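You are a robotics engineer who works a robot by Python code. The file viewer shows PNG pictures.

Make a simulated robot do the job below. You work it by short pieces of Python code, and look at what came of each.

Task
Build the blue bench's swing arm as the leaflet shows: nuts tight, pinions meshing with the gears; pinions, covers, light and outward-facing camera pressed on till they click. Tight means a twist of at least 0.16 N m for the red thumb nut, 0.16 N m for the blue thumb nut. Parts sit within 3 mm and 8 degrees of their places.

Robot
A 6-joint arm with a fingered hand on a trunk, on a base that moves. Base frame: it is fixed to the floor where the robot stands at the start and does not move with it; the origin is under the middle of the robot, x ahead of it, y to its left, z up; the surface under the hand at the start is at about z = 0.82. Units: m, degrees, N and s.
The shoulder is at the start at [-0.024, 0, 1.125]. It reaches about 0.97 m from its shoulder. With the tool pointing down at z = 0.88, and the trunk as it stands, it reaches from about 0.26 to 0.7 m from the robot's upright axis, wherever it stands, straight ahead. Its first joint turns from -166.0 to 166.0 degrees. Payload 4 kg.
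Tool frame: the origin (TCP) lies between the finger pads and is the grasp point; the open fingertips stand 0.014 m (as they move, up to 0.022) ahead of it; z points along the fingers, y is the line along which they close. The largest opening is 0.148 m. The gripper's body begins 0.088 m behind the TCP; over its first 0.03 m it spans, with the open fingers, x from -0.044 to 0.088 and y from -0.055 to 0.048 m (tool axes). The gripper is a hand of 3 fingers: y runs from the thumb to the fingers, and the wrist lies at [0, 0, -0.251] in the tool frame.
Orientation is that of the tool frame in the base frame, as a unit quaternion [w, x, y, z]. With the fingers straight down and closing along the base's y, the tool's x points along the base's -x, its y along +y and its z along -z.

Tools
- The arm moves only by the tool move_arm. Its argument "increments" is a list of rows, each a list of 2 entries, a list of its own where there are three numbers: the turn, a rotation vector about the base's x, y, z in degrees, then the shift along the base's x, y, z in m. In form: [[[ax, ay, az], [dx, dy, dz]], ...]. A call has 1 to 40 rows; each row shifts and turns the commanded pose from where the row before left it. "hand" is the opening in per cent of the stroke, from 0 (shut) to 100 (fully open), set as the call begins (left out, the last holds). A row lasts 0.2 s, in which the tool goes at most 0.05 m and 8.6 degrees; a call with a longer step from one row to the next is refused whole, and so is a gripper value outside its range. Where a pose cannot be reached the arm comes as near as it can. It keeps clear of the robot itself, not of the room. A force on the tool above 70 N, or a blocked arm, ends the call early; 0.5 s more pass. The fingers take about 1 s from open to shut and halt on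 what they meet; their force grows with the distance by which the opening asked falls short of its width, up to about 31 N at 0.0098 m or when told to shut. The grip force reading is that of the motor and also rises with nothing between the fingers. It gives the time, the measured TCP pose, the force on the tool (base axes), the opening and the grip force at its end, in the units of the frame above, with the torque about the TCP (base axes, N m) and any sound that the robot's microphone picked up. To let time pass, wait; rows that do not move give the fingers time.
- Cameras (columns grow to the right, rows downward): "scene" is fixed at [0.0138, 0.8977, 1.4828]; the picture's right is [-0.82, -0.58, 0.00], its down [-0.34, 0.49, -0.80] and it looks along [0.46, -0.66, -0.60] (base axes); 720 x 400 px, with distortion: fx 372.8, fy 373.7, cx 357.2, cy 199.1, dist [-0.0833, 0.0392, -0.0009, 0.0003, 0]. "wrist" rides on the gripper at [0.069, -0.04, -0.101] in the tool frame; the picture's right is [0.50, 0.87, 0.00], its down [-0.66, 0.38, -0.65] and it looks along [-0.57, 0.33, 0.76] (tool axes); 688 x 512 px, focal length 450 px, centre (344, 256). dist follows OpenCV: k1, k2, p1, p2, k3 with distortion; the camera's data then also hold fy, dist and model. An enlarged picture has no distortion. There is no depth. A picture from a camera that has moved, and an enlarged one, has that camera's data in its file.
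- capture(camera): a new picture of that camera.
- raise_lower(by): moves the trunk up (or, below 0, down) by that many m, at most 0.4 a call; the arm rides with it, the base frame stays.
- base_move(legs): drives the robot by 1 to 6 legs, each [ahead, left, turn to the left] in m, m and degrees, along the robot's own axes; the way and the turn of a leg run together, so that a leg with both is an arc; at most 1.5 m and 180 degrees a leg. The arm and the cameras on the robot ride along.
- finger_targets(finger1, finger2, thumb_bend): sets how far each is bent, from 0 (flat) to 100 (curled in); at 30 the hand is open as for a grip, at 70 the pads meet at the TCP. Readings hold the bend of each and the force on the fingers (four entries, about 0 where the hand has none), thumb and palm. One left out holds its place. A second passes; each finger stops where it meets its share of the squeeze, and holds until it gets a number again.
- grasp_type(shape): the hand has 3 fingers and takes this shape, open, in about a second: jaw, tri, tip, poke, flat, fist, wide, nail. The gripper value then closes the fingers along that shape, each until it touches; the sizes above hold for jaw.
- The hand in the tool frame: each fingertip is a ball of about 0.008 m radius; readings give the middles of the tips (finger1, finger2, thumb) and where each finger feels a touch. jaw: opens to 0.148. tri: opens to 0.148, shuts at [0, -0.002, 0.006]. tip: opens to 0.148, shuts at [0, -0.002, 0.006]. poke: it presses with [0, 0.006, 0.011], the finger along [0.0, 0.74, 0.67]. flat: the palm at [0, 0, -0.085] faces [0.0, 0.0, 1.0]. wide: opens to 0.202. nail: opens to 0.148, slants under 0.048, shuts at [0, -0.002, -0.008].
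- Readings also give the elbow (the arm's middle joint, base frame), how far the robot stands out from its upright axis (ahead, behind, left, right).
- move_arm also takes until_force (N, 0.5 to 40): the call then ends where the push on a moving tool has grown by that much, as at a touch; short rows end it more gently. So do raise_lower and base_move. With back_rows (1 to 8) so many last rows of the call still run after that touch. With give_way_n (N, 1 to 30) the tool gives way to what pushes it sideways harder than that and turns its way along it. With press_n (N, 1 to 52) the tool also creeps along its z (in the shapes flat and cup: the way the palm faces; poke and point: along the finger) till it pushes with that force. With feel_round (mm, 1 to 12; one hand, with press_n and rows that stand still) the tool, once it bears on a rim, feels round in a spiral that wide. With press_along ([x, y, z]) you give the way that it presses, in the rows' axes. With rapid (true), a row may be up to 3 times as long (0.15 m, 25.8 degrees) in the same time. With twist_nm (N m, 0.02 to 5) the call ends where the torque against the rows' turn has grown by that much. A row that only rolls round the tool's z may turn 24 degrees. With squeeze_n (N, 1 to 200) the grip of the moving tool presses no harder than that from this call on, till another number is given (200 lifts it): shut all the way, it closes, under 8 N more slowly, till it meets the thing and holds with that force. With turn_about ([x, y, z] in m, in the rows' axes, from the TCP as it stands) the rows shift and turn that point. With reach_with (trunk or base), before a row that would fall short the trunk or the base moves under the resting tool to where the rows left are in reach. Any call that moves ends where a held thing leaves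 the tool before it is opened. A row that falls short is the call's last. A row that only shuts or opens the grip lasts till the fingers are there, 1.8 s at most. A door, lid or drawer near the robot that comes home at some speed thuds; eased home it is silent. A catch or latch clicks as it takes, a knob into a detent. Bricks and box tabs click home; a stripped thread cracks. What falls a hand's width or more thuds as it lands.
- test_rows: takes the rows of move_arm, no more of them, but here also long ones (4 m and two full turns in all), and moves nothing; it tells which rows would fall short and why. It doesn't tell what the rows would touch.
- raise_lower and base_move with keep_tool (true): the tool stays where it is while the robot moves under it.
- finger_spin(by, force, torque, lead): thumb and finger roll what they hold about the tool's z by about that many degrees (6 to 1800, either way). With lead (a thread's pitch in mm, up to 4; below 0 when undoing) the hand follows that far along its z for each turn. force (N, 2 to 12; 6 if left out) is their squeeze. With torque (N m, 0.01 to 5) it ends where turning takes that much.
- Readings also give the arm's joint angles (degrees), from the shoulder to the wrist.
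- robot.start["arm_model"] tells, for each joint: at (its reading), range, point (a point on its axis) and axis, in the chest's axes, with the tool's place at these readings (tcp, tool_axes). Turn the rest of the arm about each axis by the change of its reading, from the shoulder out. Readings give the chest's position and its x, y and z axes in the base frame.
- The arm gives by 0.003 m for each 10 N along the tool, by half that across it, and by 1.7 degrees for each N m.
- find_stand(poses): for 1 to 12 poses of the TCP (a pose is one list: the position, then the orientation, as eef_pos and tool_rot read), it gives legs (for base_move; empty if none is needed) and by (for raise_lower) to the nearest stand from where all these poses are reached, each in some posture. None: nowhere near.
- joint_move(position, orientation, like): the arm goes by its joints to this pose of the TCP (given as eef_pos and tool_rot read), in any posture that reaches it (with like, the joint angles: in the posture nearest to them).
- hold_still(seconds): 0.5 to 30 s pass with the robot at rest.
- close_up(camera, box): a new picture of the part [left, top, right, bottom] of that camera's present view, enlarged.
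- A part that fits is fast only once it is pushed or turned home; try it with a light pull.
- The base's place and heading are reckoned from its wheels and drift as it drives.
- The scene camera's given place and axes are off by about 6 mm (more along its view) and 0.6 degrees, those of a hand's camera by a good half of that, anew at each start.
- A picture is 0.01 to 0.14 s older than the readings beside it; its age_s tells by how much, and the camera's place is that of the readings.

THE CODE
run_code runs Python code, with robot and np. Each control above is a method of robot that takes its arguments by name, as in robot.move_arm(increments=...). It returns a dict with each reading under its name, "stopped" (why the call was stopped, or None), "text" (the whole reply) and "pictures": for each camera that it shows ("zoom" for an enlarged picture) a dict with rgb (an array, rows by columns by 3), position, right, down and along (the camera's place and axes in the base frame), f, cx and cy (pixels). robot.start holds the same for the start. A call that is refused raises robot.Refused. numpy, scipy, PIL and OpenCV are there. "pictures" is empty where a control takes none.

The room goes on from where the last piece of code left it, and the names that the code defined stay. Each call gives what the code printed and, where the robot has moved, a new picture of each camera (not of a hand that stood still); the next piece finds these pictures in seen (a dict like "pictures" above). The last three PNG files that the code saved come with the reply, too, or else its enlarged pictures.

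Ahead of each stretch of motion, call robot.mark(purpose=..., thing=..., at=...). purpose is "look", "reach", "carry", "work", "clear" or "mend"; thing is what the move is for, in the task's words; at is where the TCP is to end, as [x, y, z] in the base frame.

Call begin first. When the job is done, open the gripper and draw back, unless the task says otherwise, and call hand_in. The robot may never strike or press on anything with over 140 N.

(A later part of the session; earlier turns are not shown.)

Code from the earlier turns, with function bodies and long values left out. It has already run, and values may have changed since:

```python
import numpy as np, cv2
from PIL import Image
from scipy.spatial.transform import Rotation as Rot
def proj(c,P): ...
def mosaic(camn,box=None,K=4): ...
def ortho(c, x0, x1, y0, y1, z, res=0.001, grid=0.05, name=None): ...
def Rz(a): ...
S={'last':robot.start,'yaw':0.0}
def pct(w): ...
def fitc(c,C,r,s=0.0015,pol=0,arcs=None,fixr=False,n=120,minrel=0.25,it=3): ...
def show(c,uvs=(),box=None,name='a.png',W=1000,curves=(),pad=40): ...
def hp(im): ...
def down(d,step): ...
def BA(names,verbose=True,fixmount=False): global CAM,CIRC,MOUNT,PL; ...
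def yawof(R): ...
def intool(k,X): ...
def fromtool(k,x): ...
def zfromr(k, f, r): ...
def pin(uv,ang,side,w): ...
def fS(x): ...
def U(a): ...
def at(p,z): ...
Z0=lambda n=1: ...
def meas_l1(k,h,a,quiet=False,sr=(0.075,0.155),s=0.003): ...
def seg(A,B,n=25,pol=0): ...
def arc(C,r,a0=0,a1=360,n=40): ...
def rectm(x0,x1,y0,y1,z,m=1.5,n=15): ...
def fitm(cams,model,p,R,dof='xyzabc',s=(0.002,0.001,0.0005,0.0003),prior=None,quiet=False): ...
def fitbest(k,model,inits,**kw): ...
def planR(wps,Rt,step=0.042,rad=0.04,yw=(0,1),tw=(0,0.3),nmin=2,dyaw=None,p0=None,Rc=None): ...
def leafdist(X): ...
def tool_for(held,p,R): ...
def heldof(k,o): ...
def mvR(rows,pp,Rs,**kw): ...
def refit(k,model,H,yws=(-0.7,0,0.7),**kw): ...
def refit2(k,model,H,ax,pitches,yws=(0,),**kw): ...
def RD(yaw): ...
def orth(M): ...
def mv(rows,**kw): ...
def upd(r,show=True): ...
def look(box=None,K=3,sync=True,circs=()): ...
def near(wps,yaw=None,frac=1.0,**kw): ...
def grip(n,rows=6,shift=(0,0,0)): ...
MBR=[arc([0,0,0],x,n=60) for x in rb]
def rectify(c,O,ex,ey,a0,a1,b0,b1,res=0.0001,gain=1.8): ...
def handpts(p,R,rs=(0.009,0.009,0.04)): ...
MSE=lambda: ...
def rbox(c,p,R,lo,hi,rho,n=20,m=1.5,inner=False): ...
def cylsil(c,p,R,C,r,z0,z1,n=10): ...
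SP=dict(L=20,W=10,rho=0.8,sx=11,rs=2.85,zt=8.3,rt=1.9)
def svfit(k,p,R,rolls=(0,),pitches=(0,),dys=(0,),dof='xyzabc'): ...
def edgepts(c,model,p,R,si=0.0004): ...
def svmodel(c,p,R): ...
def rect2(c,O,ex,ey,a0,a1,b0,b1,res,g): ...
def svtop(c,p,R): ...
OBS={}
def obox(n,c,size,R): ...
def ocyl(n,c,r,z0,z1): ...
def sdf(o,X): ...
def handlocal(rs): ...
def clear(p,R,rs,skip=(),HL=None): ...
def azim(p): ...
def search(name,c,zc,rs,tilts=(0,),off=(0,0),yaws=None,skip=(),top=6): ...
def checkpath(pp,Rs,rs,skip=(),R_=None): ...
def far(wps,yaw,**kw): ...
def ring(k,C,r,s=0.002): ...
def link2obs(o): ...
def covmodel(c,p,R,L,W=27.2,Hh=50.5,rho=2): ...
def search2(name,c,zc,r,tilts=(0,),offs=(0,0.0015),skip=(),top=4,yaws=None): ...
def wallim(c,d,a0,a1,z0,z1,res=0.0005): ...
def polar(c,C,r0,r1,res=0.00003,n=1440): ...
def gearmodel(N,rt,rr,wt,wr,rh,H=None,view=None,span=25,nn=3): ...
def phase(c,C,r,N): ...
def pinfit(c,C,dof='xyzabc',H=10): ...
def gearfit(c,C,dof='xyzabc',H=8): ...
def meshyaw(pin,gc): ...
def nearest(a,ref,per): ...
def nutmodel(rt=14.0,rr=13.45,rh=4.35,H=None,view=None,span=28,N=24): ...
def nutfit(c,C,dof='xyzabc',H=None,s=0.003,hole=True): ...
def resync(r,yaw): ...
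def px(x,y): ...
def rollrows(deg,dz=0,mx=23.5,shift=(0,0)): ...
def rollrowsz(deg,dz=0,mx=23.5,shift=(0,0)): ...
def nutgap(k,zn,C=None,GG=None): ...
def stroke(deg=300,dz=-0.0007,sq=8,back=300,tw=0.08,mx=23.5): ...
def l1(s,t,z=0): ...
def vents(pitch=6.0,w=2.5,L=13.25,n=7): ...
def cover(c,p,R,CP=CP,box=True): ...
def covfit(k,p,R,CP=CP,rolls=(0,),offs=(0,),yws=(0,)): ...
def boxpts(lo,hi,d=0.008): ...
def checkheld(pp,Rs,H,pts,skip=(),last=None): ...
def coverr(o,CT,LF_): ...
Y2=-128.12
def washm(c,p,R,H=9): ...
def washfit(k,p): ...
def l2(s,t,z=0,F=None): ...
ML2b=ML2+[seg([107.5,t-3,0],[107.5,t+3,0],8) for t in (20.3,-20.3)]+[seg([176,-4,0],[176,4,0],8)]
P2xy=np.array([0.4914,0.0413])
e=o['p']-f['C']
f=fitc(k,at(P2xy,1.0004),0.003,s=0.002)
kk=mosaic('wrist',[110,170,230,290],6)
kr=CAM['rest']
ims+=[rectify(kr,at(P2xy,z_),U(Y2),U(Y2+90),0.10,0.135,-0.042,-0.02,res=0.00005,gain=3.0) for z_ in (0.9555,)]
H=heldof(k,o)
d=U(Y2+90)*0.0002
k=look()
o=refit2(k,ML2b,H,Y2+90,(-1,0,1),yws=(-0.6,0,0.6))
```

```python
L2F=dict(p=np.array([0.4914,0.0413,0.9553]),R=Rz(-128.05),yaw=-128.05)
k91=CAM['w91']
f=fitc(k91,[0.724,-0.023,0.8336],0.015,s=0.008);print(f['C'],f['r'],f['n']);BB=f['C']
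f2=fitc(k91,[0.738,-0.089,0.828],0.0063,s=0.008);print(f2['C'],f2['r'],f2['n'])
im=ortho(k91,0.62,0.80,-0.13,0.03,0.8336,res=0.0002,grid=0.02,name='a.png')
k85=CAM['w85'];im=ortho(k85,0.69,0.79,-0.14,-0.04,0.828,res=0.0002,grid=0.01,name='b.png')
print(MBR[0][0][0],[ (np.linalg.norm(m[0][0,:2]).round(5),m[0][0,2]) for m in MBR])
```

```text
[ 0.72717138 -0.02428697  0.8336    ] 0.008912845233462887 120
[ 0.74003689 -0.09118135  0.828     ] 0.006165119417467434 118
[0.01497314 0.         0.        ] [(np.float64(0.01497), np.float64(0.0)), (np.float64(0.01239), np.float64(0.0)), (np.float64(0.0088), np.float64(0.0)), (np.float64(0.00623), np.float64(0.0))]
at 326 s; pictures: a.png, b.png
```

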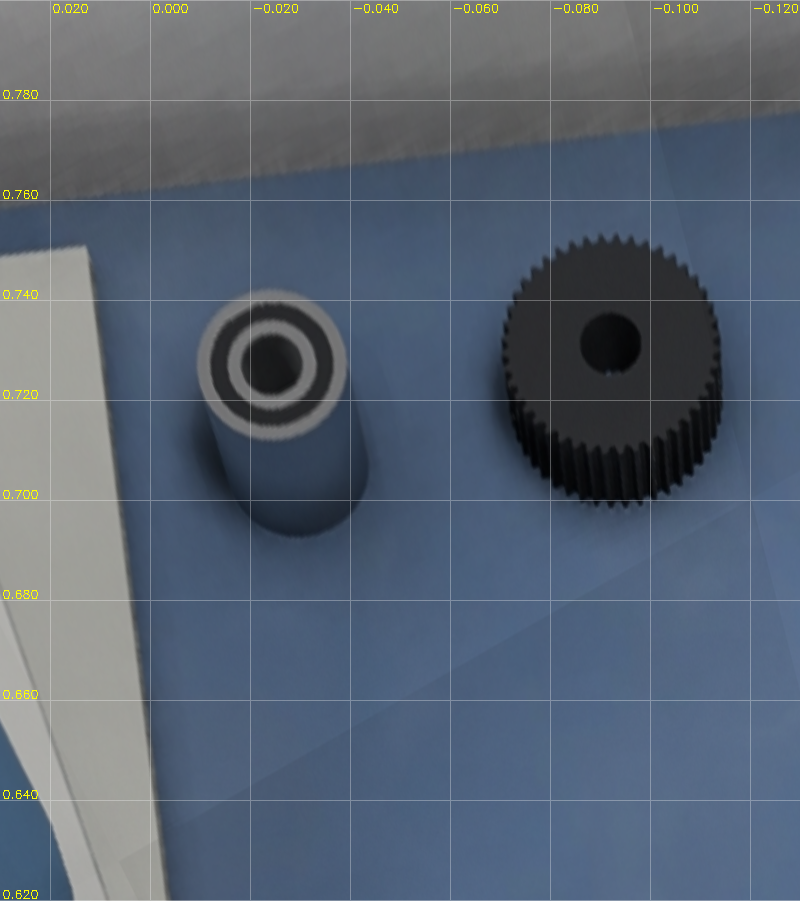

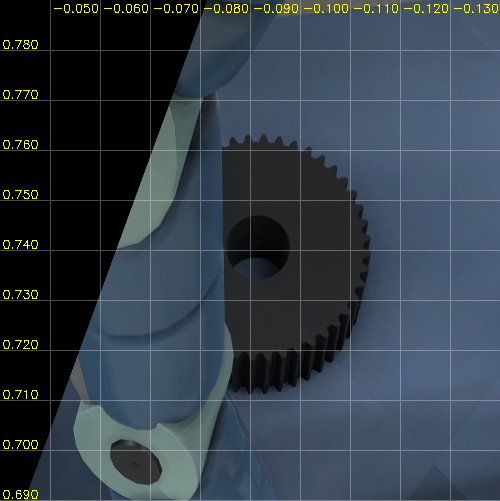

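```python
BB=np.array([0.7272,-0.0243,0.8336]);GB=np.array([0.7405,-0.0915,0.828])
ocyl('bearB',BB,0.015,0.82,0.8336);ocyl('gearB',GB,0.0225,0.82,0.828)
link2obs(L2F)
for i,s in enumerate((0.140,0.181)): ocyl('l2p%d'%i,l2(s*1e3,0,0,L2F),0.007,0.955,0.967)
search2('bearB',BB,0.8315,0.030,tilts=(0,3,5,7),offs=(0,),top=6)
for yw in (-30,-20,-10,0,10,20):
    for tl in (4,6):
        R=Rot.from_rotvec(np.radians(tl)*U(-100+90)).as_matrix()@RD(yw);print(yw,tl,clear(at(BB,0.8315)-R@[0,0,0.006],R,[0.03]*3,('bearB',)))
```

```text
bearB tilt 0 [((-0.0078, 'leaflet', 'wrist'), -265, 0, 0, 0), ((-0.0078, 'leaflet', 'wrist'), -260, 0, 0, 0), ((-0.0078, 'leaflet', 'wrist'), -255, 0, 0, 0), ((-0.0078, 'leaflet', 'wrist'), -250, 0, 0, 0), ((-0.0078, 'leaflet', 'wrist'), -245, 0, 0, 0), ((-0.0078, 'leaflet', 'wrist'), -165, 0, 0, 0)]
bearB tilt 3 [((0.0056, 'leaflet', 'wrist'), -265, 270, 0, 0), ((0.0056, 'leaflet', 'wrist'), -260, 270, 0, 0), ((0.0056, 'leaflet', 'wrist'), -255, 270, 0, 0), ((0.0056, 'sheet', 'f2'), -150, 270, 0, 0), ((0.0056, 'leaflet', 'wrist'), -145, 270, 0, 0), ((0.0056, 'leaflet', 'wrist'), -140, 270, 0, 0)]
bearB tilt 5 [((0.0093, 'sheet', 'f0'), -15, 300, 0, 0), ((0.0091, 'gearB', 'f2'), -10, 240, 0, 0), ((0.0091, 'gearB', 'f2'), -10, 300, 0, 0), ((0.009, 'gearB', 'f2'), -10, 270, 0, 0), ((0.0089, 'sheet', 'f0'), -15, 270, 0, 0), ((0.0087, 'gearB', 'f2'), 30, 240, 0, 0)]
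bearB tilt 7 [((0.0101, 'sheet', 'f0'), -15, 300, 0, 0), ((0.0094, 'sheet', 'f0'), -15, 270, 0, 0), ((0.0093, 'gearB', 'f2'), 30, 210, 0, 0), ((0.009, 'sheet', 'f2'), -140, 300, 0, 0), ((0.009, 'sheet', 'f0'), -20, 300, 0, 0), ((0.0088, 'wall', 'wrist'), -10, 330, 0, 0)]
-30 4 (0.0057, 'sheet', 'f0')
-30 6 (0.0064, 'sheet', 'f0')
-20 4 (0.0074, 'sheet', 'f0')
-20 6 (0.0079, 'sheet', 'f0')
-10 4 (0.0092, 'gearB', 'f2')
-10 6 (0.0088, 'gearB', 'f2')
0 4 (0.0067, 'gearB', 'f2')
0 6 (0.0061, 'gearB', 'f2')
10 4 (0.0057, 'gearB', 'f2')
10 6 (0.0051, 'gearB', 'f2')
20 4 (0.0063, 'gearB', 'f2')
20 6 (0.0058, 'gearB', 'f2')
at 326 s; pictures: none, as the robot has not moved
```

```python
robot.mark(purpose='clear',thing='link 2',at=[0.468,-0.011,1.0])
d=-0.003*U(Y2)-0.0025*U(Y2+90)
r=mv(Z0(2)+[[[0,0,0],[float(d[0]),float(d[1]),0.001]],[[0,0,0],[0,0,0.005]],[[0,0,0],[0,0,0.012]]],hand=pct(0.088))
k=look()
o=fitbest(k,ML2b,[(L2F['p']+[dx,dy,0],Rz(-128+y)) for dx in (-0.0015,0.0015) for dy in (-0.0015,0.0015) for y in (-0.4,0.4)],s=(0.002,0.001,0.0005));print(o['res'])
def tilted(yw,tl,td): return Rot.from_rotvec(np.radians(tl)*U(td+90)).as_matrix()@RD(yw)
RB=tilted(-12,4.5,270);gpB=at(BB,0.8318)-RB@[0,0,0.006];hov=gpB-RB@[0,0,0.04]
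pp,Rs=far([at(S['cmd'],1.015),[0.58,-0.085,1.0],hov-RB@[0,0,0.04]+[-0.01,-0.012,0],hov],-12,Rt=RB,rs=0.035,test=True,yw=(0.15,0.9),tw=(0.2,0.7),step=0.036)
```

```text
t 328.4 F [-0.6, -0.1, 0.4] M [-0.01, -0.03, 0.01] op 0.088 g 0.0 ff [0.0, 0.0, 0.1, 0.0] q [30, 14, 118, 2, 43, 7] []
  aim [ 0.4679 -0.0092  0.9773] -127.85 | meas [ 0.4664 -0.0072  0.9769] d mm [-1.5  2.  -0.3] yaw -127.88 tilt [-2.48 -1.43]
locate w107 leaf 0 shift [0. 0. 0.] [0. 0. 0.] rms 0.00 TCP [ 0.46638 -0.00719  0.97695] tilt [-2.48 -1.43] yaw -127.88
  actual-command mm [-1.5  2.  -0.3]
fit p [0.49092 0.04198 0.9564 ] yaw -127.95 zaxis deg [0.05 0.04] inl 211 / 284 rms 0.046 sd [0.05 0.09 0.17 2.59 2.69 0.39]
{0: (59, -0.0), 1: (49, 0.0), 2: (25, -0.05), 3: (0, None), 4: (7, -0.02), 5: (15, -0.03), 6: (15, 0.07), 7: (15, 0.05), 8: (15, -0.02), 9: (3, 0.16), 10: (1, 0.13), 11: (7, 0.04)}
  path clearance ((-0.0018, 'leaflet', 'f0'), 19) of 25 rows; end (0.012, 'wall', 'f1')
25 every row is in reach
fingertips at the last pose, as now bent (base frame): [[0.689, 0.008, 0.875], [0.777, -0.011, 0.873], [0.717, -0.078, 0.868]]
at 328 s; pictures: scene, wrist, t.png
```

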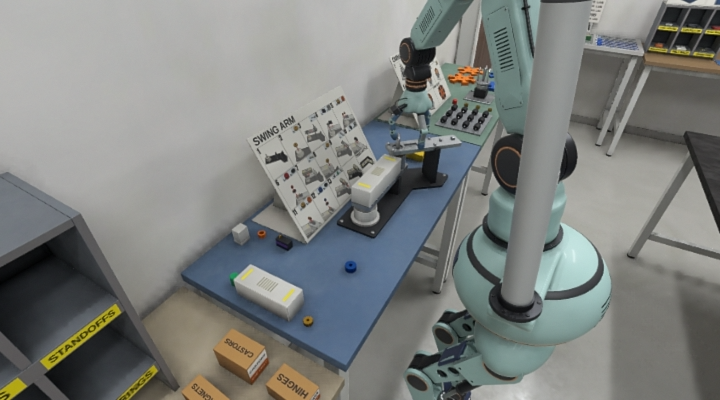

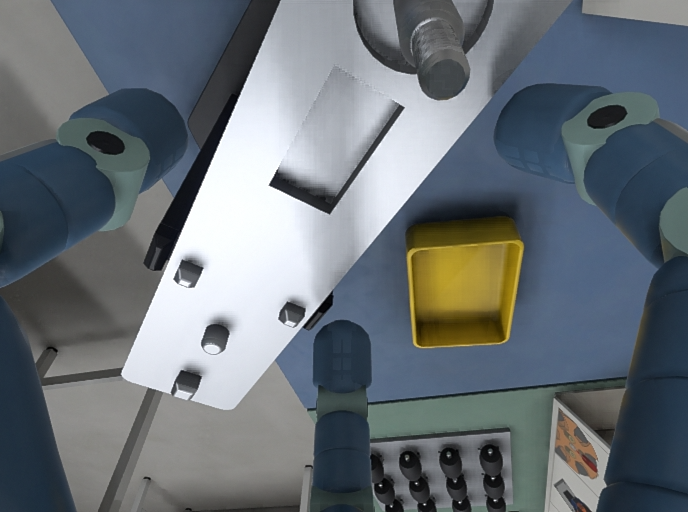

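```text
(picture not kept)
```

```python
L2F=dict(p=np.array([0.4914,0.0413,0.9555]),R=Rz(-127.97),yaw=-127.97)
hov=gpB-RB@[0,0,0.034]+[-0.001,-0.006,0]
wps=[at(S['cmd'],1.015),[0.59,-0.085,1.0],[0.72,-0.072,0.915],hov]
pp,Rs=far(wps,-12,Rt=RB,rs=0.032,test=True,yw=(0.15,0.85),tw=(0.2,0.7),step=0.036)
robot.mark(purpose='reach',thing='bearing',at=[float(x) for x in gpB])
r=far(wps,-12,Rt=RB,rs=0.032,yw=(0.15,0.85),tw=(0.2,0.7),step=0.036,hand=pct(0.045),need=0.009) if False else None
```

```text
path clearance ((0.0058, 'link2', 'f0'), 1) of 27 rows; end (0.0151, 'wall', 'f1')
27 every row is in reach
fingertips at the last pose, as now bent (base frame): [[0.687, 0.003, 0.869], [0.775, -0.016, 0.867], [0.715, -0.083, 0.862]]
at 328 s; pictures: scene, wrist
```

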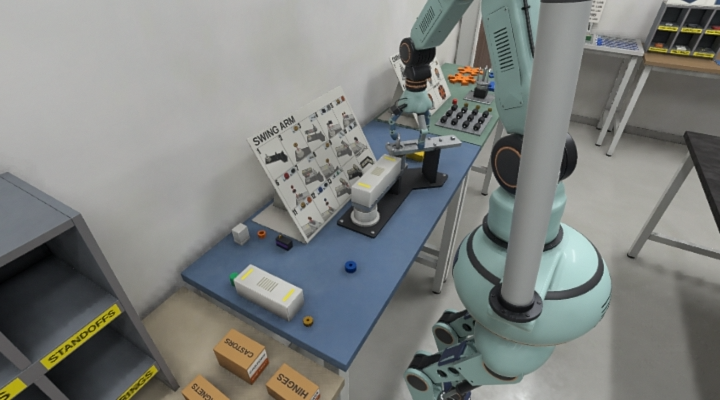

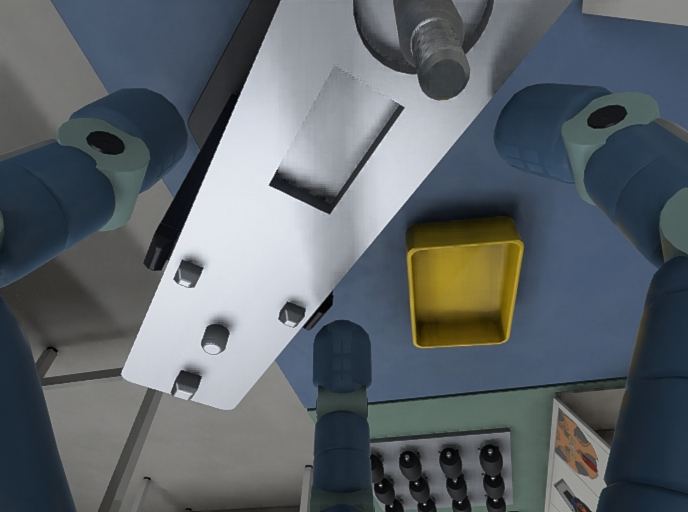

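```python
c_=checkpath(pp,Rs,[0.032]*3,skip=('link2',))
assert c_>0.009
r=far(wps,-12,Rt=RB,rs=0.032,yw=(0.15,0.85),tw=(0.2,0.7),step=0.036,hand=pct(0.045),need=0.005)
k=look()
a,b=ring(k,BB,0.01497,s=0.002)
o=fitbest(k,MBR,[(BB+[dx,dy,0],np.eye(3)) for dx in (-0.002,0,0.002) for dy in (-0.002,0,0.002)],s=(0.001,0.0005),dof='xyz')
```

```text
path clearance ((0.0151, 'wall', 'f1'), 27) of 27 rows; end (0.0151, 'wall', 'f1')
  path clearance ((0.0058, 'link2', 'f0'), 1) of 27 rows; end (0.0151, 'wall', 'f1')
t 334.2 F [0.8, 0.0, 0.2] M [0.0, -0.04, 0.01] op 0.045 g 0.0 ff [0.1, 0.0, 0.0, 0.1] q [22, 57, 55, 8, 63, -103] []
  aim [ 0.7262 -0.0334  0.8717] -11.91 | meas [ 0.7255 -0.0319  0.8723] d mm [-0.7  1.6  0.6] yaw -12.24 tilt [-0.05  4.46]
locate w108 leaf 0 shift [0. 0. 0.] [0. 0. 0.] rms 0.00 TCP [ 0.72545 -0.03188  0.8723 ] tilt [-0.05  4.46] yaw -12.24
  actual-command mm [-0.7  1.6  0.6]
  ring at [ 0.72669 -0.02519  0.8336 ] r 14.97 n 120 | by size [ 0.72669 -0.02519  0.8336 ] | in tool [-0.46  3.85 39.11] [-0.46  3.84 39.1 ]
fit p [ 0.72675 -0.02517  0.83353] yaw 0.00 zaxis deg [0. 0.] inl 240 / 240 rms 0.026 sd [0.09 0.05 0.16]
at 334 s; pictures: scene, wrist, t.png
```

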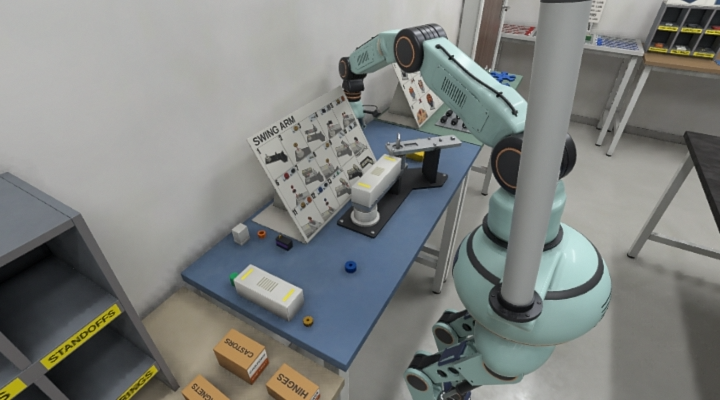

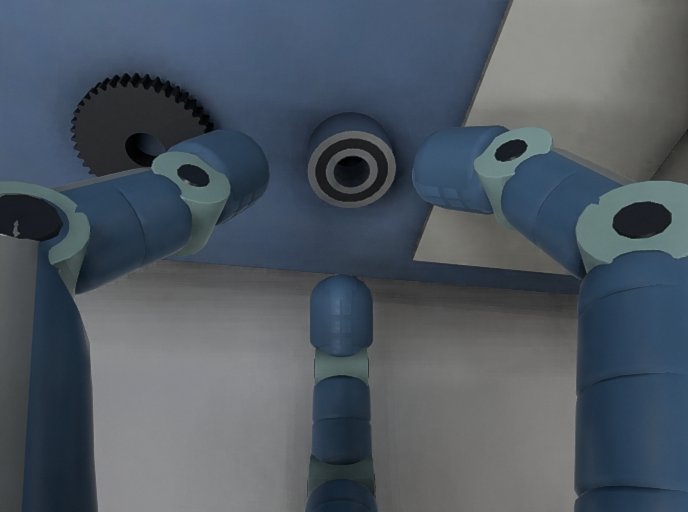

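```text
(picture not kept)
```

```python
BB=o['p'];RB=tilted(-12,4.0,270);gpB=at(BB,0.8312)-RB@[0,0,0.006]-[0,0.0008,0]
print(clear(gpB,RB,[0.0305]*3,('bearB',)))
r=near([gpB-RB@[0,0,0.018],gpB],Rt=RB,step=0.01,rad=0.008,until_force=3)
k=look()
o=fitbest(k,MBR,[(BB+[dx,dy,0],np.eye(3)) for dx in (-0.002,0,0.002) for dy in (-0.002,0,0.002)],s=(0.001,0.0005),dof='xyz');print(intool(k,o['p'])*1e3)
```

```text
(0.0083, 'gearB', 'f2')
t 336.2 F [0.5, 0.3, 0.7] M [-0.06, 0.0, -0.02] op 0.045 g 0.1 ff [0.1, 0.0, 0.9, 0.0] q [22, 60, 55, 8, 60, -103] []
  aim [ 0.7267 -0.0264  0.8372] -11.96 | meas [ 0.7279 -0.0262  0.8364] d mm [ 1.2  0.2 -0.8] yaw -11.68 tilt [0.17 4.  ]
locate w109 leaf 0 shift [0. 0. 0.] [0. 0. 0.] rms 0.00 TCP [ 0.7279  -0.0262   0.83642] tilt [0.17 4.  ] yaw -11.68
  actual-command mm [ 0.6  1.3 -0.3]
fit p [ 0.72611 -0.02509  0.83297] yaw 0.00 zaxis deg [0. 0.] inl 240 / 240 rms 0.024 sd [0.09 0.04 0.12]
[1.93956564 0.48643753 3.51343454]
at 336 s; pictures: scene, wrist, t.png
```

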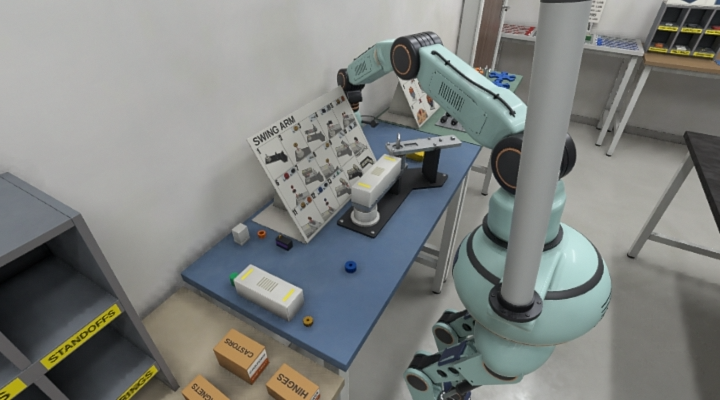

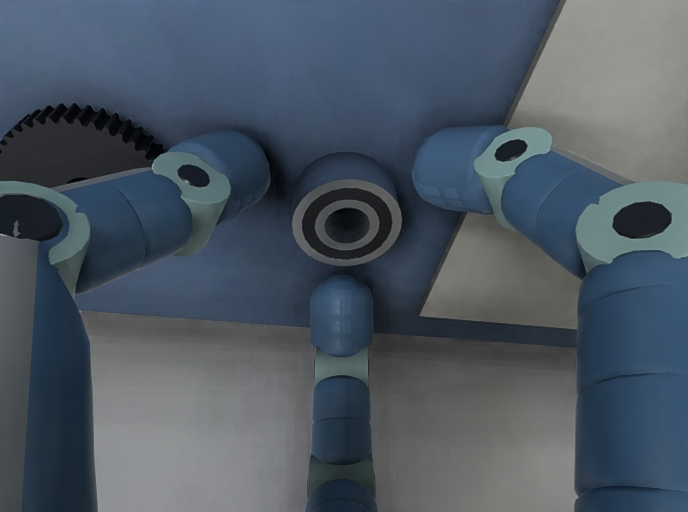

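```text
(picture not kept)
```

```python
r=grip(10,shift=(-0.001,0.0003,0.0008))
def brm(c,p,R,H=13.6):
    v=R.T@(c['p']-p);a=np.degrees(np.arctan2(v[1],v[0]))
    return MBR+[arc([0,0,-H],14.97,a-35,a+35,30)]
def brfit(k,p,R=np.eye(3)):
    o=fitbest(k,MBR,[(p+[dx,dy,0],R) for dx in (-0.002,0,0.002) for dy in (-0.002,0,0.002)],s=(0.001,0.0005),dof='xyzab')
    o=fitm(k,brm(k,o['p'],o['R']),o['p'],o['R'],dof='xyzab',s=(0.0007,0.0004,0.0002));print('  in tool',(intool(k,o['p'])*1e3).round(2),np.degrees(k['TR'].T@o['R'][:,2])[:2].round(2),o['res']);return o
k=look(box=[230,120,460,330],K=4)
o=brfit(k,o['p'])
```

```text
t 337.5 F [-0.5, 0.3, -1.0] M [-0.05, 0.0, 0.01] op 0.0248 g 9.9 ff [6.5, 7.7, 6.9, 0.0] q [22, 60, 56, 8, 59, -104] ['mean force: [-0.08, 0.16, 0.24]']
  aim [ 0.7269 -0.0259  0.8372] -11.68 | meas [ 0.7266 -0.0266  0.8383] d mm [-0.3 -0.7  1.1] yaw -11.68 tilt [0.18 4.03]
  tips [[0.0171, 0.0104, 0.0048], [-0.0174, 0.0102, 0.006], [-0.0003, -0.0193, 0.0047]] [[0.012, 0.0082, 0.0048], [-0.0125, 0.0065, 0.0069], [-0.0014, -0.0148, 0.0057]]
locate w110 leaf 0 shift [0. 0. 0.] [0. 0. 0.] rms 0.00 TCP [ 0.72663 -0.02658  0.83832] tilt [0.18 4.03] yaw -11.68
  actual-command mm [0.2 0.2 0.9]
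fit p [ 0.72639 -0.02523  0.83459] yaw 0.00 zaxis deg [ 0.03 -0.82] inl 220 / 240 rms 0.029 sd [0.16 0.07 0.21 4.86 4.82]
fit p [ 0.72641 -0.02522  0.83456] yaw 0.00 zaxis deg [ 0.02 -0.85] inl 245 / 270 rms 0.037 sd [0.13 0.06 0.18 4.7  4.25]
  in tool [0.45 1.02 3.84] [0.44 3.16] {0: (48, -0.0), 1: (57, -0.01), 2: (60, 0.01), 3: (60, -0.02), 4: (20, -0.05)}
at 338 s; pictures: scene, wrist, t.png
```

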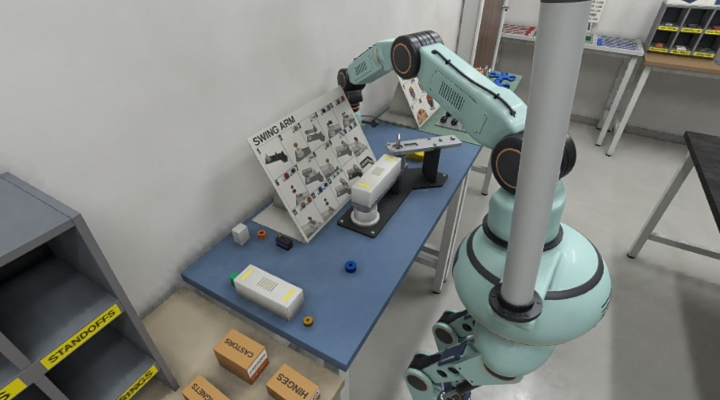

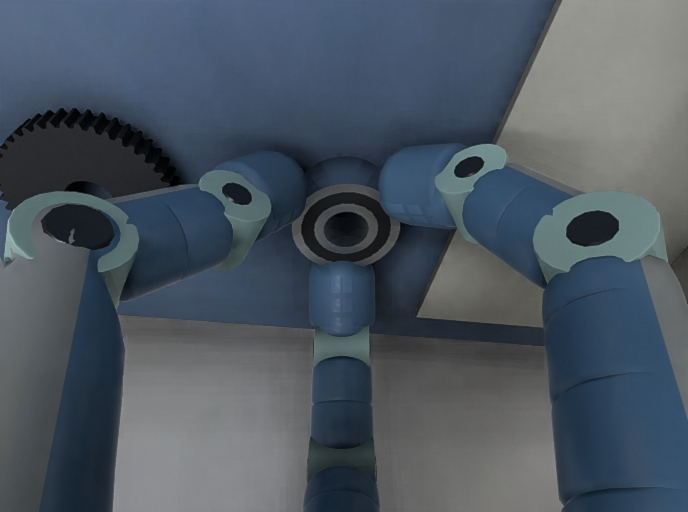

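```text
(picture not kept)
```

```python
H=heldof(k,o)
pt,Rt=tool_for(H,at(P2xy,1.020),Rz(33.7));print(pt,yawof(Rt),np.degrees(Rt[:2,2]))
wps=[S['cmd']+[0,-0.006,0.03],[0.715,-0.07,0.92],[0.59,-0.075,1.02],at(pt,1.04)+[0.01,-0.01,0],pt]
robot.mark(purpose='carry',thing='bearing',at=[float(pt[0]),float(pt[1]),0.97])
r=far(wps,yawof(Rt),Rt=Rt,rs=0.022,skip=('bearB',),step=0.036,rad=0.03,tw=(0.4,0.8),yw=(0.3,0.9),need=0.006)
k=look()
o=brfit(k,fromtool(k,H['p']),k['TR']@H['R'])
print((o['p']-at(P2xy,1.0004))*1e3)
ol=fitm(k,ML2b,L2F['p'],L2F['R'],dof='xyzc',s=(0.002,0.001,0.0005,0.0003));print(ol['res'])
```

```text
[0.49230624 0.04033763 1.0237739 ] 22.014046999302323 [-1.59369744  2.76069456]
  path clearance ((0.0126, 'leaflet', 'wrist'), 1) of 15 rows; end (0.0141, 'post2', 'f2')
t 340.8 F [0.5, -0.1, -0.6] M [-0.04, -0.03, 0.01] op 0.0247 g 10.0 ff [7.5, 9.7, 8.4, 0.0] q [25, 10, 113, 6, 52, -141] []
  aim [0.4923 0.0403 1.0238] 22.07 | meas [0.4923 0.0405 1.0247] d mm [-0.   0.1  0.9] yaw 21.96 tilt [-1.55  2.79]
locate w111 leaf 162 shift [ 0.32 -0.26 -0.35] [-0.05  0.06  0.03] rms 0.20 TCP [0.49258 0.04022 1.0243 ] tilt [-1.61  2.74] yaw 21.98
  actual-command mm [ 0.3 -0.1  0.5]
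fit p [0.49204 0.04145 1.02062] yaw 33.67 zaxis deg [ 0.31 -0.08] inl 220 / 240 rms 0.031 sd [0.11 0.15 0.23 5.1  5.05]
fit p [0.49184 0.04116 1.02105] yaw 33.67 zaxis deg [0.57 0.31] inl 258 / 270 rms 0.043 sd [0.07 0.1  0.16 4.13 4.76]
  in tool [0.31 0.98 3.31] [-0.18  3.21] {0: (49, 0.01), 1: (59, 0.01), 2: (60, 0.01), 3: (60, -0.01), 4: (30, -0.04)}
[ 0.44317797 -0.13638959 20.64580113]
fit p [0.49149 0.04142 0.95589] yaw -127.92 zaxis deg [0. 0.] inl 112 / 284 rms 0.060 sd [0.06 0.08 0.16 1.6 ]
{0: (15, -0.0), 1: (15, 0.0), 2: (51, -0.02), 3: (0, 0.01), 4: (0, None), 5: (8, -0.02), 6: (8, 0.1), 7: (15, 0.12), 8: (0, None), 9: (0, None), 10: (0, None), 11: (0, None)}
at 341 s; pictures: scene, wrist, t.png
```

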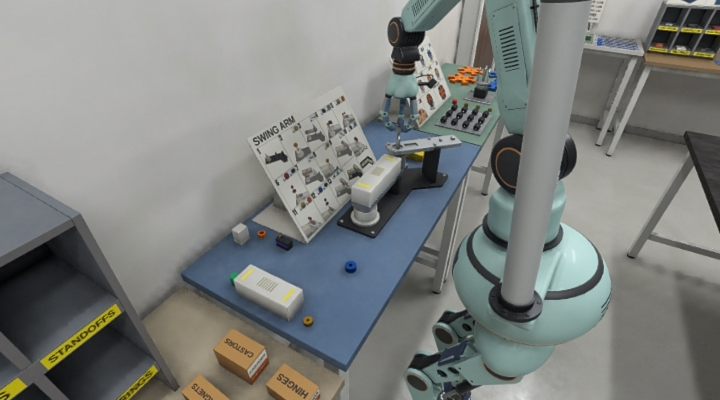

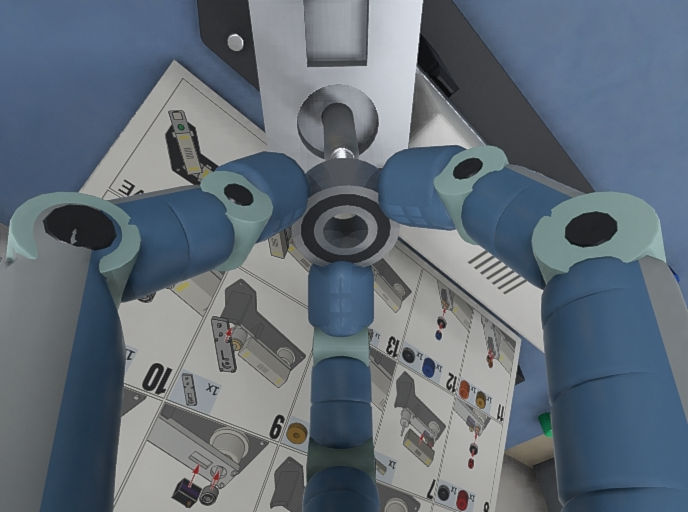

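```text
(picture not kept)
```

```python
L2F=dict(p=np.array([0.49149,0.0414,0.9557]),R=Rz(-127.95),yaw=-127.95);P2xy=np.array([0.4915,0.04135])
H=heldof(k,o)
r=mv([[[0,0,0],[-0.0001,0,-0.003]]]+down(0.042,0.005)+down(0.014,0.002),until_force=4)
k=look()
o=brfit(k,fromtool(k,H['p']),k['TR']@H['R'])
print((o['p']-L2F['p'])*1e3)
```

```text
t 342.9 F [-0.6, -1.1, -0.4] M [0.0, 0.03, -0.01] op 0.025 g 10.0 ff [8.7, 9.7, 9.5, 0.0] q [25, 13, 115, 7, 48, -141] ["stopped in row 8: the force on the tool changed by as much as was asked; the commanded pose now lies on the row's line, as far along as the tool got"]
  aim [0.4925 0.0402 0.9653] 21.98 | meas [0.4928 0.0399 0.9977] d mm [ 0.3 -0.3 32.4] yaw 22.01 tilt [-1.66  2.72]
locate w112 leaf 151 shift [ 0.43  0.92 -1.33] [ 0.04  0.05 -0.04] rms 0.22 TCP [0.49322 0.04079 0.99642] tilt [-1.72  2.76] yaw 21.97
  actual-command mm [ 0.4  0.9 -1.3]
fit p [0.49276 0.04187 0.99291] yaw 33.67 zaxis deg [1.88 0.25] inl 204 / 240 rms 0.034 sd [0.11 0.16 0.25 5.08 5.  ]
fit p [0.49258 0.04159 0.99331] yaw 33.66 zaxis deg [2.14 0.65] inl 244 / 270 rms 0.046 sd [0.08 0.11 0.17 4.33 4.48]
  in tool [0.27 0.81 3.16] [-1.67  3.  ] {0: (49, 0.01), 1: (58, 0.01), 2: (60, 0.01), 3: (48, 0.0), 4: (29, -0.05)}
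[ 1.08995194  0.19303065 37.60958822]
at 343 s; pictures: scene, wrist, t.png
```

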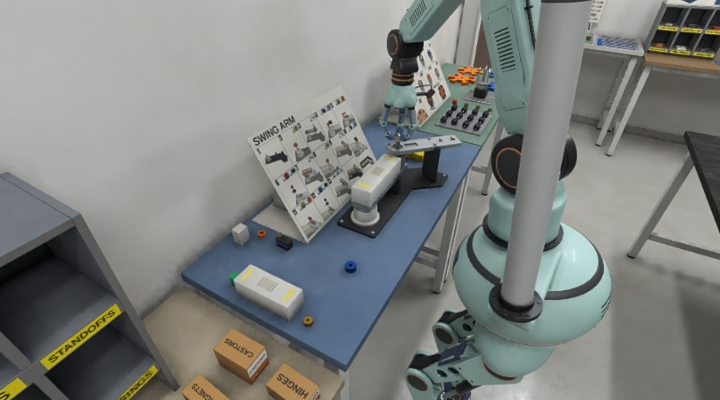

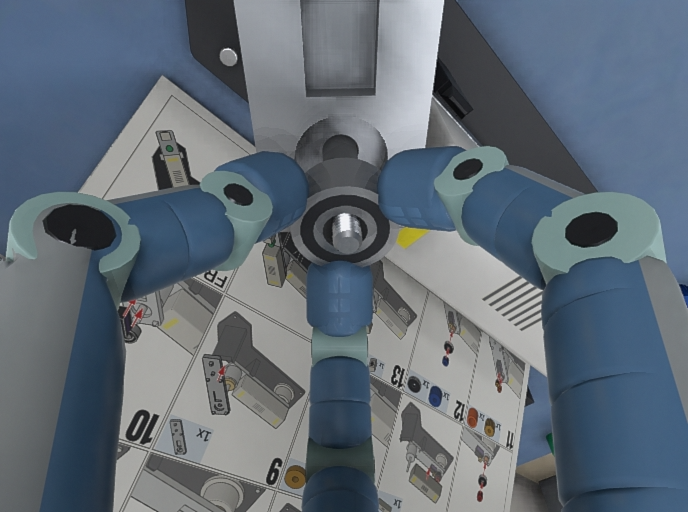

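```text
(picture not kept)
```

```python
H=heldof(k,o)
r=mv([[[0,0,0],[-0.0006,-0.0001,-0.001]]]+down(0.006,0.002)+down(0.012,0.004)+down(0.012,0.002),until_force=5)
k=look()
o=brfit(k,fromtool(k,H['p']),k['TR']@H['R'])
print((o['p']-L2F['p'])*1e3,r.get('touch'))
```

```text
t 346.0 F [0.7, 0.4, 0.8] M [-0.04, -0.03, 0.0] op 0.0248 g 10.1 ff [7.9, 10.3, 10.1, 0.1] q [25, 15, 116, 7, 44, -142] ["stopped in row 13: the force on the tool changed by as much as was asked; the commanded pose now lies on the row's line, as far along as the tool got"]
  aim [0.4926 0.0407 0.9654] 21.97 | meas [0.4903 0.0399 0.9715] d mm [-2.3 -0.8  6.1] yaw 21.98 tilt [-1.65  2.81]
locate w113 leaf 117 shift [1.36 0.66 0.08] [-0.06  0.   -0.03] rms 0.26 TCP [0.49165 0.04052 0.97158] tilt [-1.65  2.75] yaw 21.96
  actual-command mm [1.4 0.7 0.1]
fit p [0.49137 0.04172 0.96796] yaw 33.66 zaxis deg [ 1.21 -0.46] inl 182 / 240 rms 0.042 sd [0.11 0.16 0.23 5.64 5.63]
fit p [0.49139 0.04174 0.96793] yaw 33.66 zaxis deg [ 1.19 -0.47] inl 233 / 270 rms 0.057 sd [0.07 0.11 0.17 4.65 4.72]
  in tool [-0.25  1.02  3.71] [-0.42  2.29] {0: (48, 0.01), 1: (57, 0.01), 2: (54, -0.0), 3: (48, -0.04), 4: (26, -0.01)}
[-0.10349808  0.33561081 12.23492231] [[0.012, 0.0082, 0.0049], [-0.0126, 0.0071, 0.0063], [-0.0015, -0.0153, 0.0064]]
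at 346 s; pictures: scene, wrist, t.png
```

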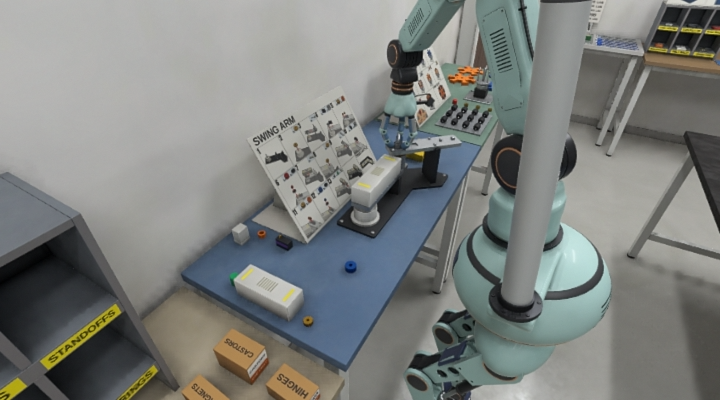

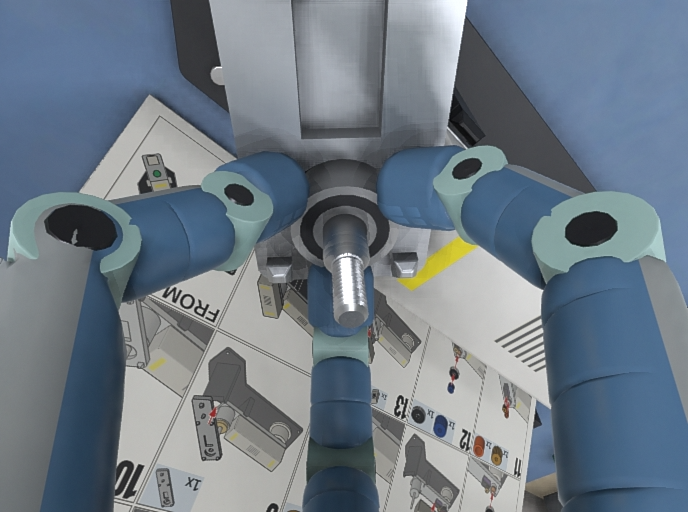

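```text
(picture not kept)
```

```python
robot.mark(purpose='clear',thing='bearing',at=[0.4915,0.0405,1.03])
r=mv([[[0,0,0],[0,0,0.0005]]]+Z0(2)+[[[0,0,0],[0,0,d]] for d in (0.004,0.01,0.01)],hand=pct(0.045))
k=look()
o=brfit(k,at(P2xy,0.9632))
ol=fitm(k,ML2b,L2F['p'],L2F['R'],dof='xyzc',s=(0.002,0.001,0.0005,0.0003))
print((o['p']-ol['p'])*1e3)
```

```text
t 348.1 F [0.2, 0.0, -0.5] M [0.0, 0.0, 0.04] op 0.0457 g 0.0 ff [0.1, 0.0, 0.0, 0.0] q [25, 13, 115, 7, 48, -141] []
  aim [0.4916 0.0405 0.9961] 21.96 | meas [0.4898 0.04   0.9955] d mm [-1.8 -0.5 -0.6] yaw 22.02 tilt [-1.58  2.78]
locate w114 leaf 160 shift [ 1.5   1.05 -0.48] [-0.01  0.06 -0.06] rms 0.25 TCP [0.49131 0.04107 0.995  ] tilt [-1.64  2.77] yaw 21.96
  actual-command mm [ 0.6  1.  -1. ]
fit p [0.49113 0.04177 0.96359] yaw 0.00 zaxis deg [0.2  0.04] inl 194 / 240 rms 0.042 sd [0.1  0.14 0.28 7.06 7.2 ]
fit p [0.49127 0.04198 0.96323] yaw 0.00 zaxis deg [-0.31 -0.51] inl 240 / 270 rms 0.055 sd [0.07 0.1  0.2  5.3  6.39]
  in tool [-0.56 -0.91 31.76] [0.96 2.82] {0: (58, 0.0), 1: (55, -0.0), 2: (53, -0.01), 3: (44, -0.03), 4: (30, 0.03)}
fit p [0.49115 0.04185 0.95578] yaw -127.67 zaxis deg [0. 0.] inl 108 / 284 rms 0.066 sd [0.05 0.08 0.15 1.48]
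[0.11660704 0.12652245 7.44834477]
at 348 s; pictures: scene, wrist, t.png
```

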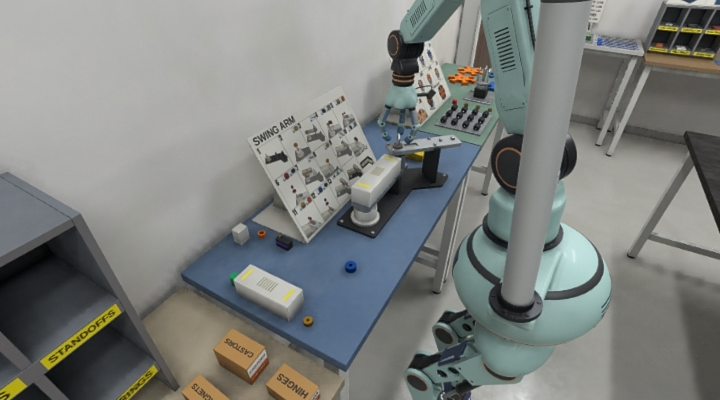

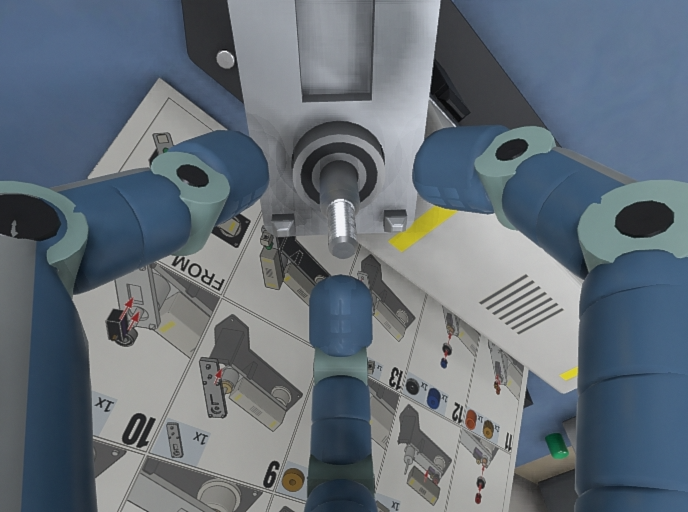

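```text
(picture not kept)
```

```python
ocyl('bear2',P2xy,0.015,0.95,0.9632);OBS.pop('bearB')
SVB=np.array([0.5685,0.4535,0.845])
tiles=[]
for n,c in CAM.items():
    if 'rgb' not in c: continue
    X=SVB-[0,0,0.01];uv=proj(c,X);d=(X-c['p'])@c['R'][2]
    if d>0 and 10<uv[0]<c['rgb'].shape[1]-10 and 10<uv[1]<c['rgb'].shape[0]-10:
        w=int(0.06*c['f']/d);im=cv2.getRectSubPix(np.ascontiguousarray(c['rgb']),(2*w,2*w),(float(uv[0]),float(uv[1])));im=cv2.resize(im,(200,200));cv2.putText(im,n,(2,12),0,0.45,(255,255,0),1);tiles.append(im)
while len(tiles)%6: tiles.append(np.zeros((200,200,3),np.uint8))
Image.fromarray(np.vstack([np.hstack(tiles[i:i+6]) for i in range(0,len(tiles),6)])).save('a.png')
print(SP)
def svgrip(cfg,rf,lx,ly,dx=0,gap=0.0025,dz=0.004,dyaw=0,sv=SVB,syaw=3):
    # returns TCP pose and radii; fingers' ball centres dz under the servo's top
    psi=syaw+dyaw+(0 if cfg=='T' else -180);sg=1 if cfg=='T' else -1
    R=Rot.from_rotvec(np.radians([-ly,lx,0])).as_matrix()@RD(psi)
    mid=sv+U(syaw)*dx+sg*U(syaw+90)*(0.010+0.008+gap)-[0,0,dz]
    p=mid-R@[0,rf/2,0.007]
    rt=(0.020+0.016+gap+0.004)/np.cos(np.radians(ly))-rf/2
    return p,R,[rf,rf,rt]
for cfg in 'TF':
    for ly in (0,4,8,12,16,20):
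        res=[]
        for lx in range(-24,17,4):
            for rf in (0.009,0.013,0.017):
                for dx in (-0.004,0,0.004):
                    if rf*0.866+abs(dx)>0.016: continue
                    p,R,rs=svgrip(cfg,rf,lx,ly,dx);res.append((clear(p,R,rs,('svB','svBshaft')),lx,rf,dx))
        print(cfg,ly,sorted(res,key=lambda x:-x[0][0])[:3])
```

```text
{'L': 20, 'W': 10, 'rho': 1.0, 'sx': 10.6, 'rs': 2.9, 'zt': 8.3, 'rt': 1.9}
T 0 [((-0.0002, 'leaflet', 'f2'), 16, 0.009, 0.004), ((-0.0012, 'leaflet', 'f2'), 16, 0.013, 0.004), ((-0.0027, 'leaflet', 'f2'), 16, 0.009, 0)]
T 4 [((0.0016, 'leaflet', 'f2'), 16, 0.009, 0.004), ((0.0007, 'leaflet', 'f2'), 16, 0.013, 0.004), ((-0.001, 'leaflet', 'f2'), 16, 0.009, 0)]
T 8 [((0.0025, 'leaflet', 'f2'), 16, 0.009, 0.004), ((0.0018, 'leaflet', 'f2'), 16, 0.013, 0.004), ((-0.0005, 'leaflet', 'f2'), 16, 0.009, 0)]
T 12 [((0.003, 'leaflet', 'f2'), 16, 0.009, 0.004), ((0.0026, 'leaflet', 'f2'), 16, 0.013, 0.004), ((0.0022, 'leaflet', 'f2'), -24, 0.009, -0.004)]
T 16 [((0.0049, 'leaflet', 'f2'), -24, 0.009, -0.004), ((0.0044, 'leaflet', 'f2'), -24, 0.013, -0.004), ((0.0044, 'leaflet', 'f2'), -20, 0.009, -0.004)]
T 20 [((0.0069, 'leaflet', 'f2'), -24, 0.009, -0.004), ((0.0067, 'leaflet', 'f2'), -20, 0.009, -0.004), ((0.0066, 'leaflet', 'f2'), -24, 0.009, 0)]
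F 0 [((-0.004, 'leaflet', 'body'), -4, 0.017, 0), ((-0.0045, 'leaflet', 'f0'), -4, 0.013, 0), ((-0.0051, 'leaflet', 'f0'), -4, 0.009, 0)]
F 4 [((-0.0005, 'leaflet', 'body'), -4, 0.017, 0), ((-0.0014, 'leaflet', 'f0'), -8, 0.017, 0), ((-0.0018, 'leaflet', 'body'), -4, 0.013, 0)]
F 8 [((0.0026, 'leaflet', 'f1'), -4, 0.013, -0.004), ((0.0024, 'leaflet', 'f1'), -4, 0.017, 0), ((0.0023, 'leaflet', 'f1'), -8, 0.017, 0)]
F 12 [((0.0037, 'leaflet', 'f1'), -4, 0.013, -0.004), ((0.0037, 'leaflet', 'f1'), 0, 0.013, -0.004), ((0.0037, 'leaflet', 'f1'), 0, 0.017, 0)]
F 16 [((0.005, 'leaflet', 'f1'), 0, 0.013, -0.004), ((0.005, 'leaflet', 'f1'), 4, 0.013, -0.004), ((0.005, 'leaflet', 'f1'), 4, 0.017, 0)]
F 20 [((0.0064, 'leaflet', 'f1'), 8, 0.017, 0), ((0.0064, 'leaflet', 'f1'), 12, 0.017, 0), ((0.0064, 'leaflet', 'f1'), 16, 0.017, 0)]
at 348 s; pictures: a.png
```

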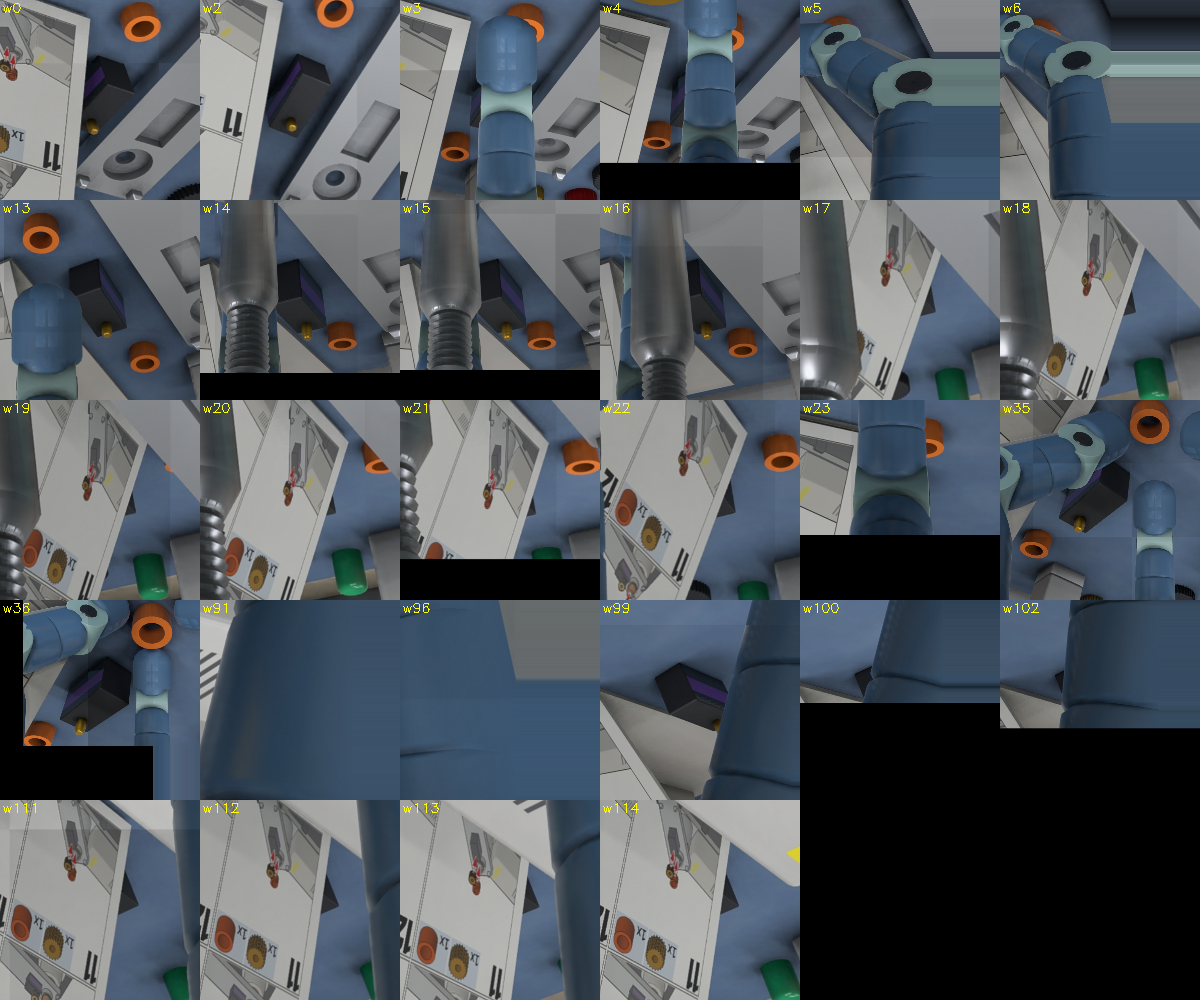

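```python
ims=[]
for n in ('w2','w35','w36','w99'):
    c=CAM[n];best=None
    for dx in (-0.003,0,0.003):
        for dy in (-0.003,0,0.003):
            for yw in (0,5,10):
                p_=SVB+[dx,dy,0];o_=fitm(c,svmodel(c,p_,Rz(yw)),p_,Rz(yw),dof='xyc',s=(0.0015,0.0008,0.0004),quiet=True)
                if best is None or len(o_['uv'])>len(best['uv']):best=o_
    print(n,best['p'].round(4),round(best['yaw'],2),len(best['uv']))
    ob=OBS['leaflet'];E=[ob[1]+ob[3]@[-ob[2][0],b_,sg*0.002] for b_ in (-0.151,0.05) for sg in (1,)]
    cv=best['curves']+[proj(c,np.linspace(E[0],E[1],20))]
    uv=proj(c,SVB-[0,0,0.01]);w=0.075*c['f']/((SVB-c['p'])@c['R'][2])
    im=show(c,[],curves=cv,box=[uv[0]-w,uv[1]-w,uv[0]+w,uv[1]+w],name=None,W=700);im=np.clip(im*1.5,0,255).astype(np.uint8);z=np.zeros((600,700,3),np.uint8);z[:im.shape[0],:im.shape[1]]=im[:600,:700];ims.append(z)
print(E)
Image.fromarray(np.vstack([np.hstack(ims[:2]),np.hstack(ims[2:])])).save('a.png')
```

```text
w2 [0.5685 0.4518 0.845 ] 6.13 170
w35 [0.5698 0.4504 0.845 ] 5.69 123
w36 [0.5696 0.4513 0.845 ] 5.21 157
w99 [0.566  0.4517 0.845 ] 4.63 112
[array([0.52654139, 0.41142057, 0.82393781]), array([0.62642607, 0.42360735, 0.99793646])]
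at 348 s; pictures: a.png
```

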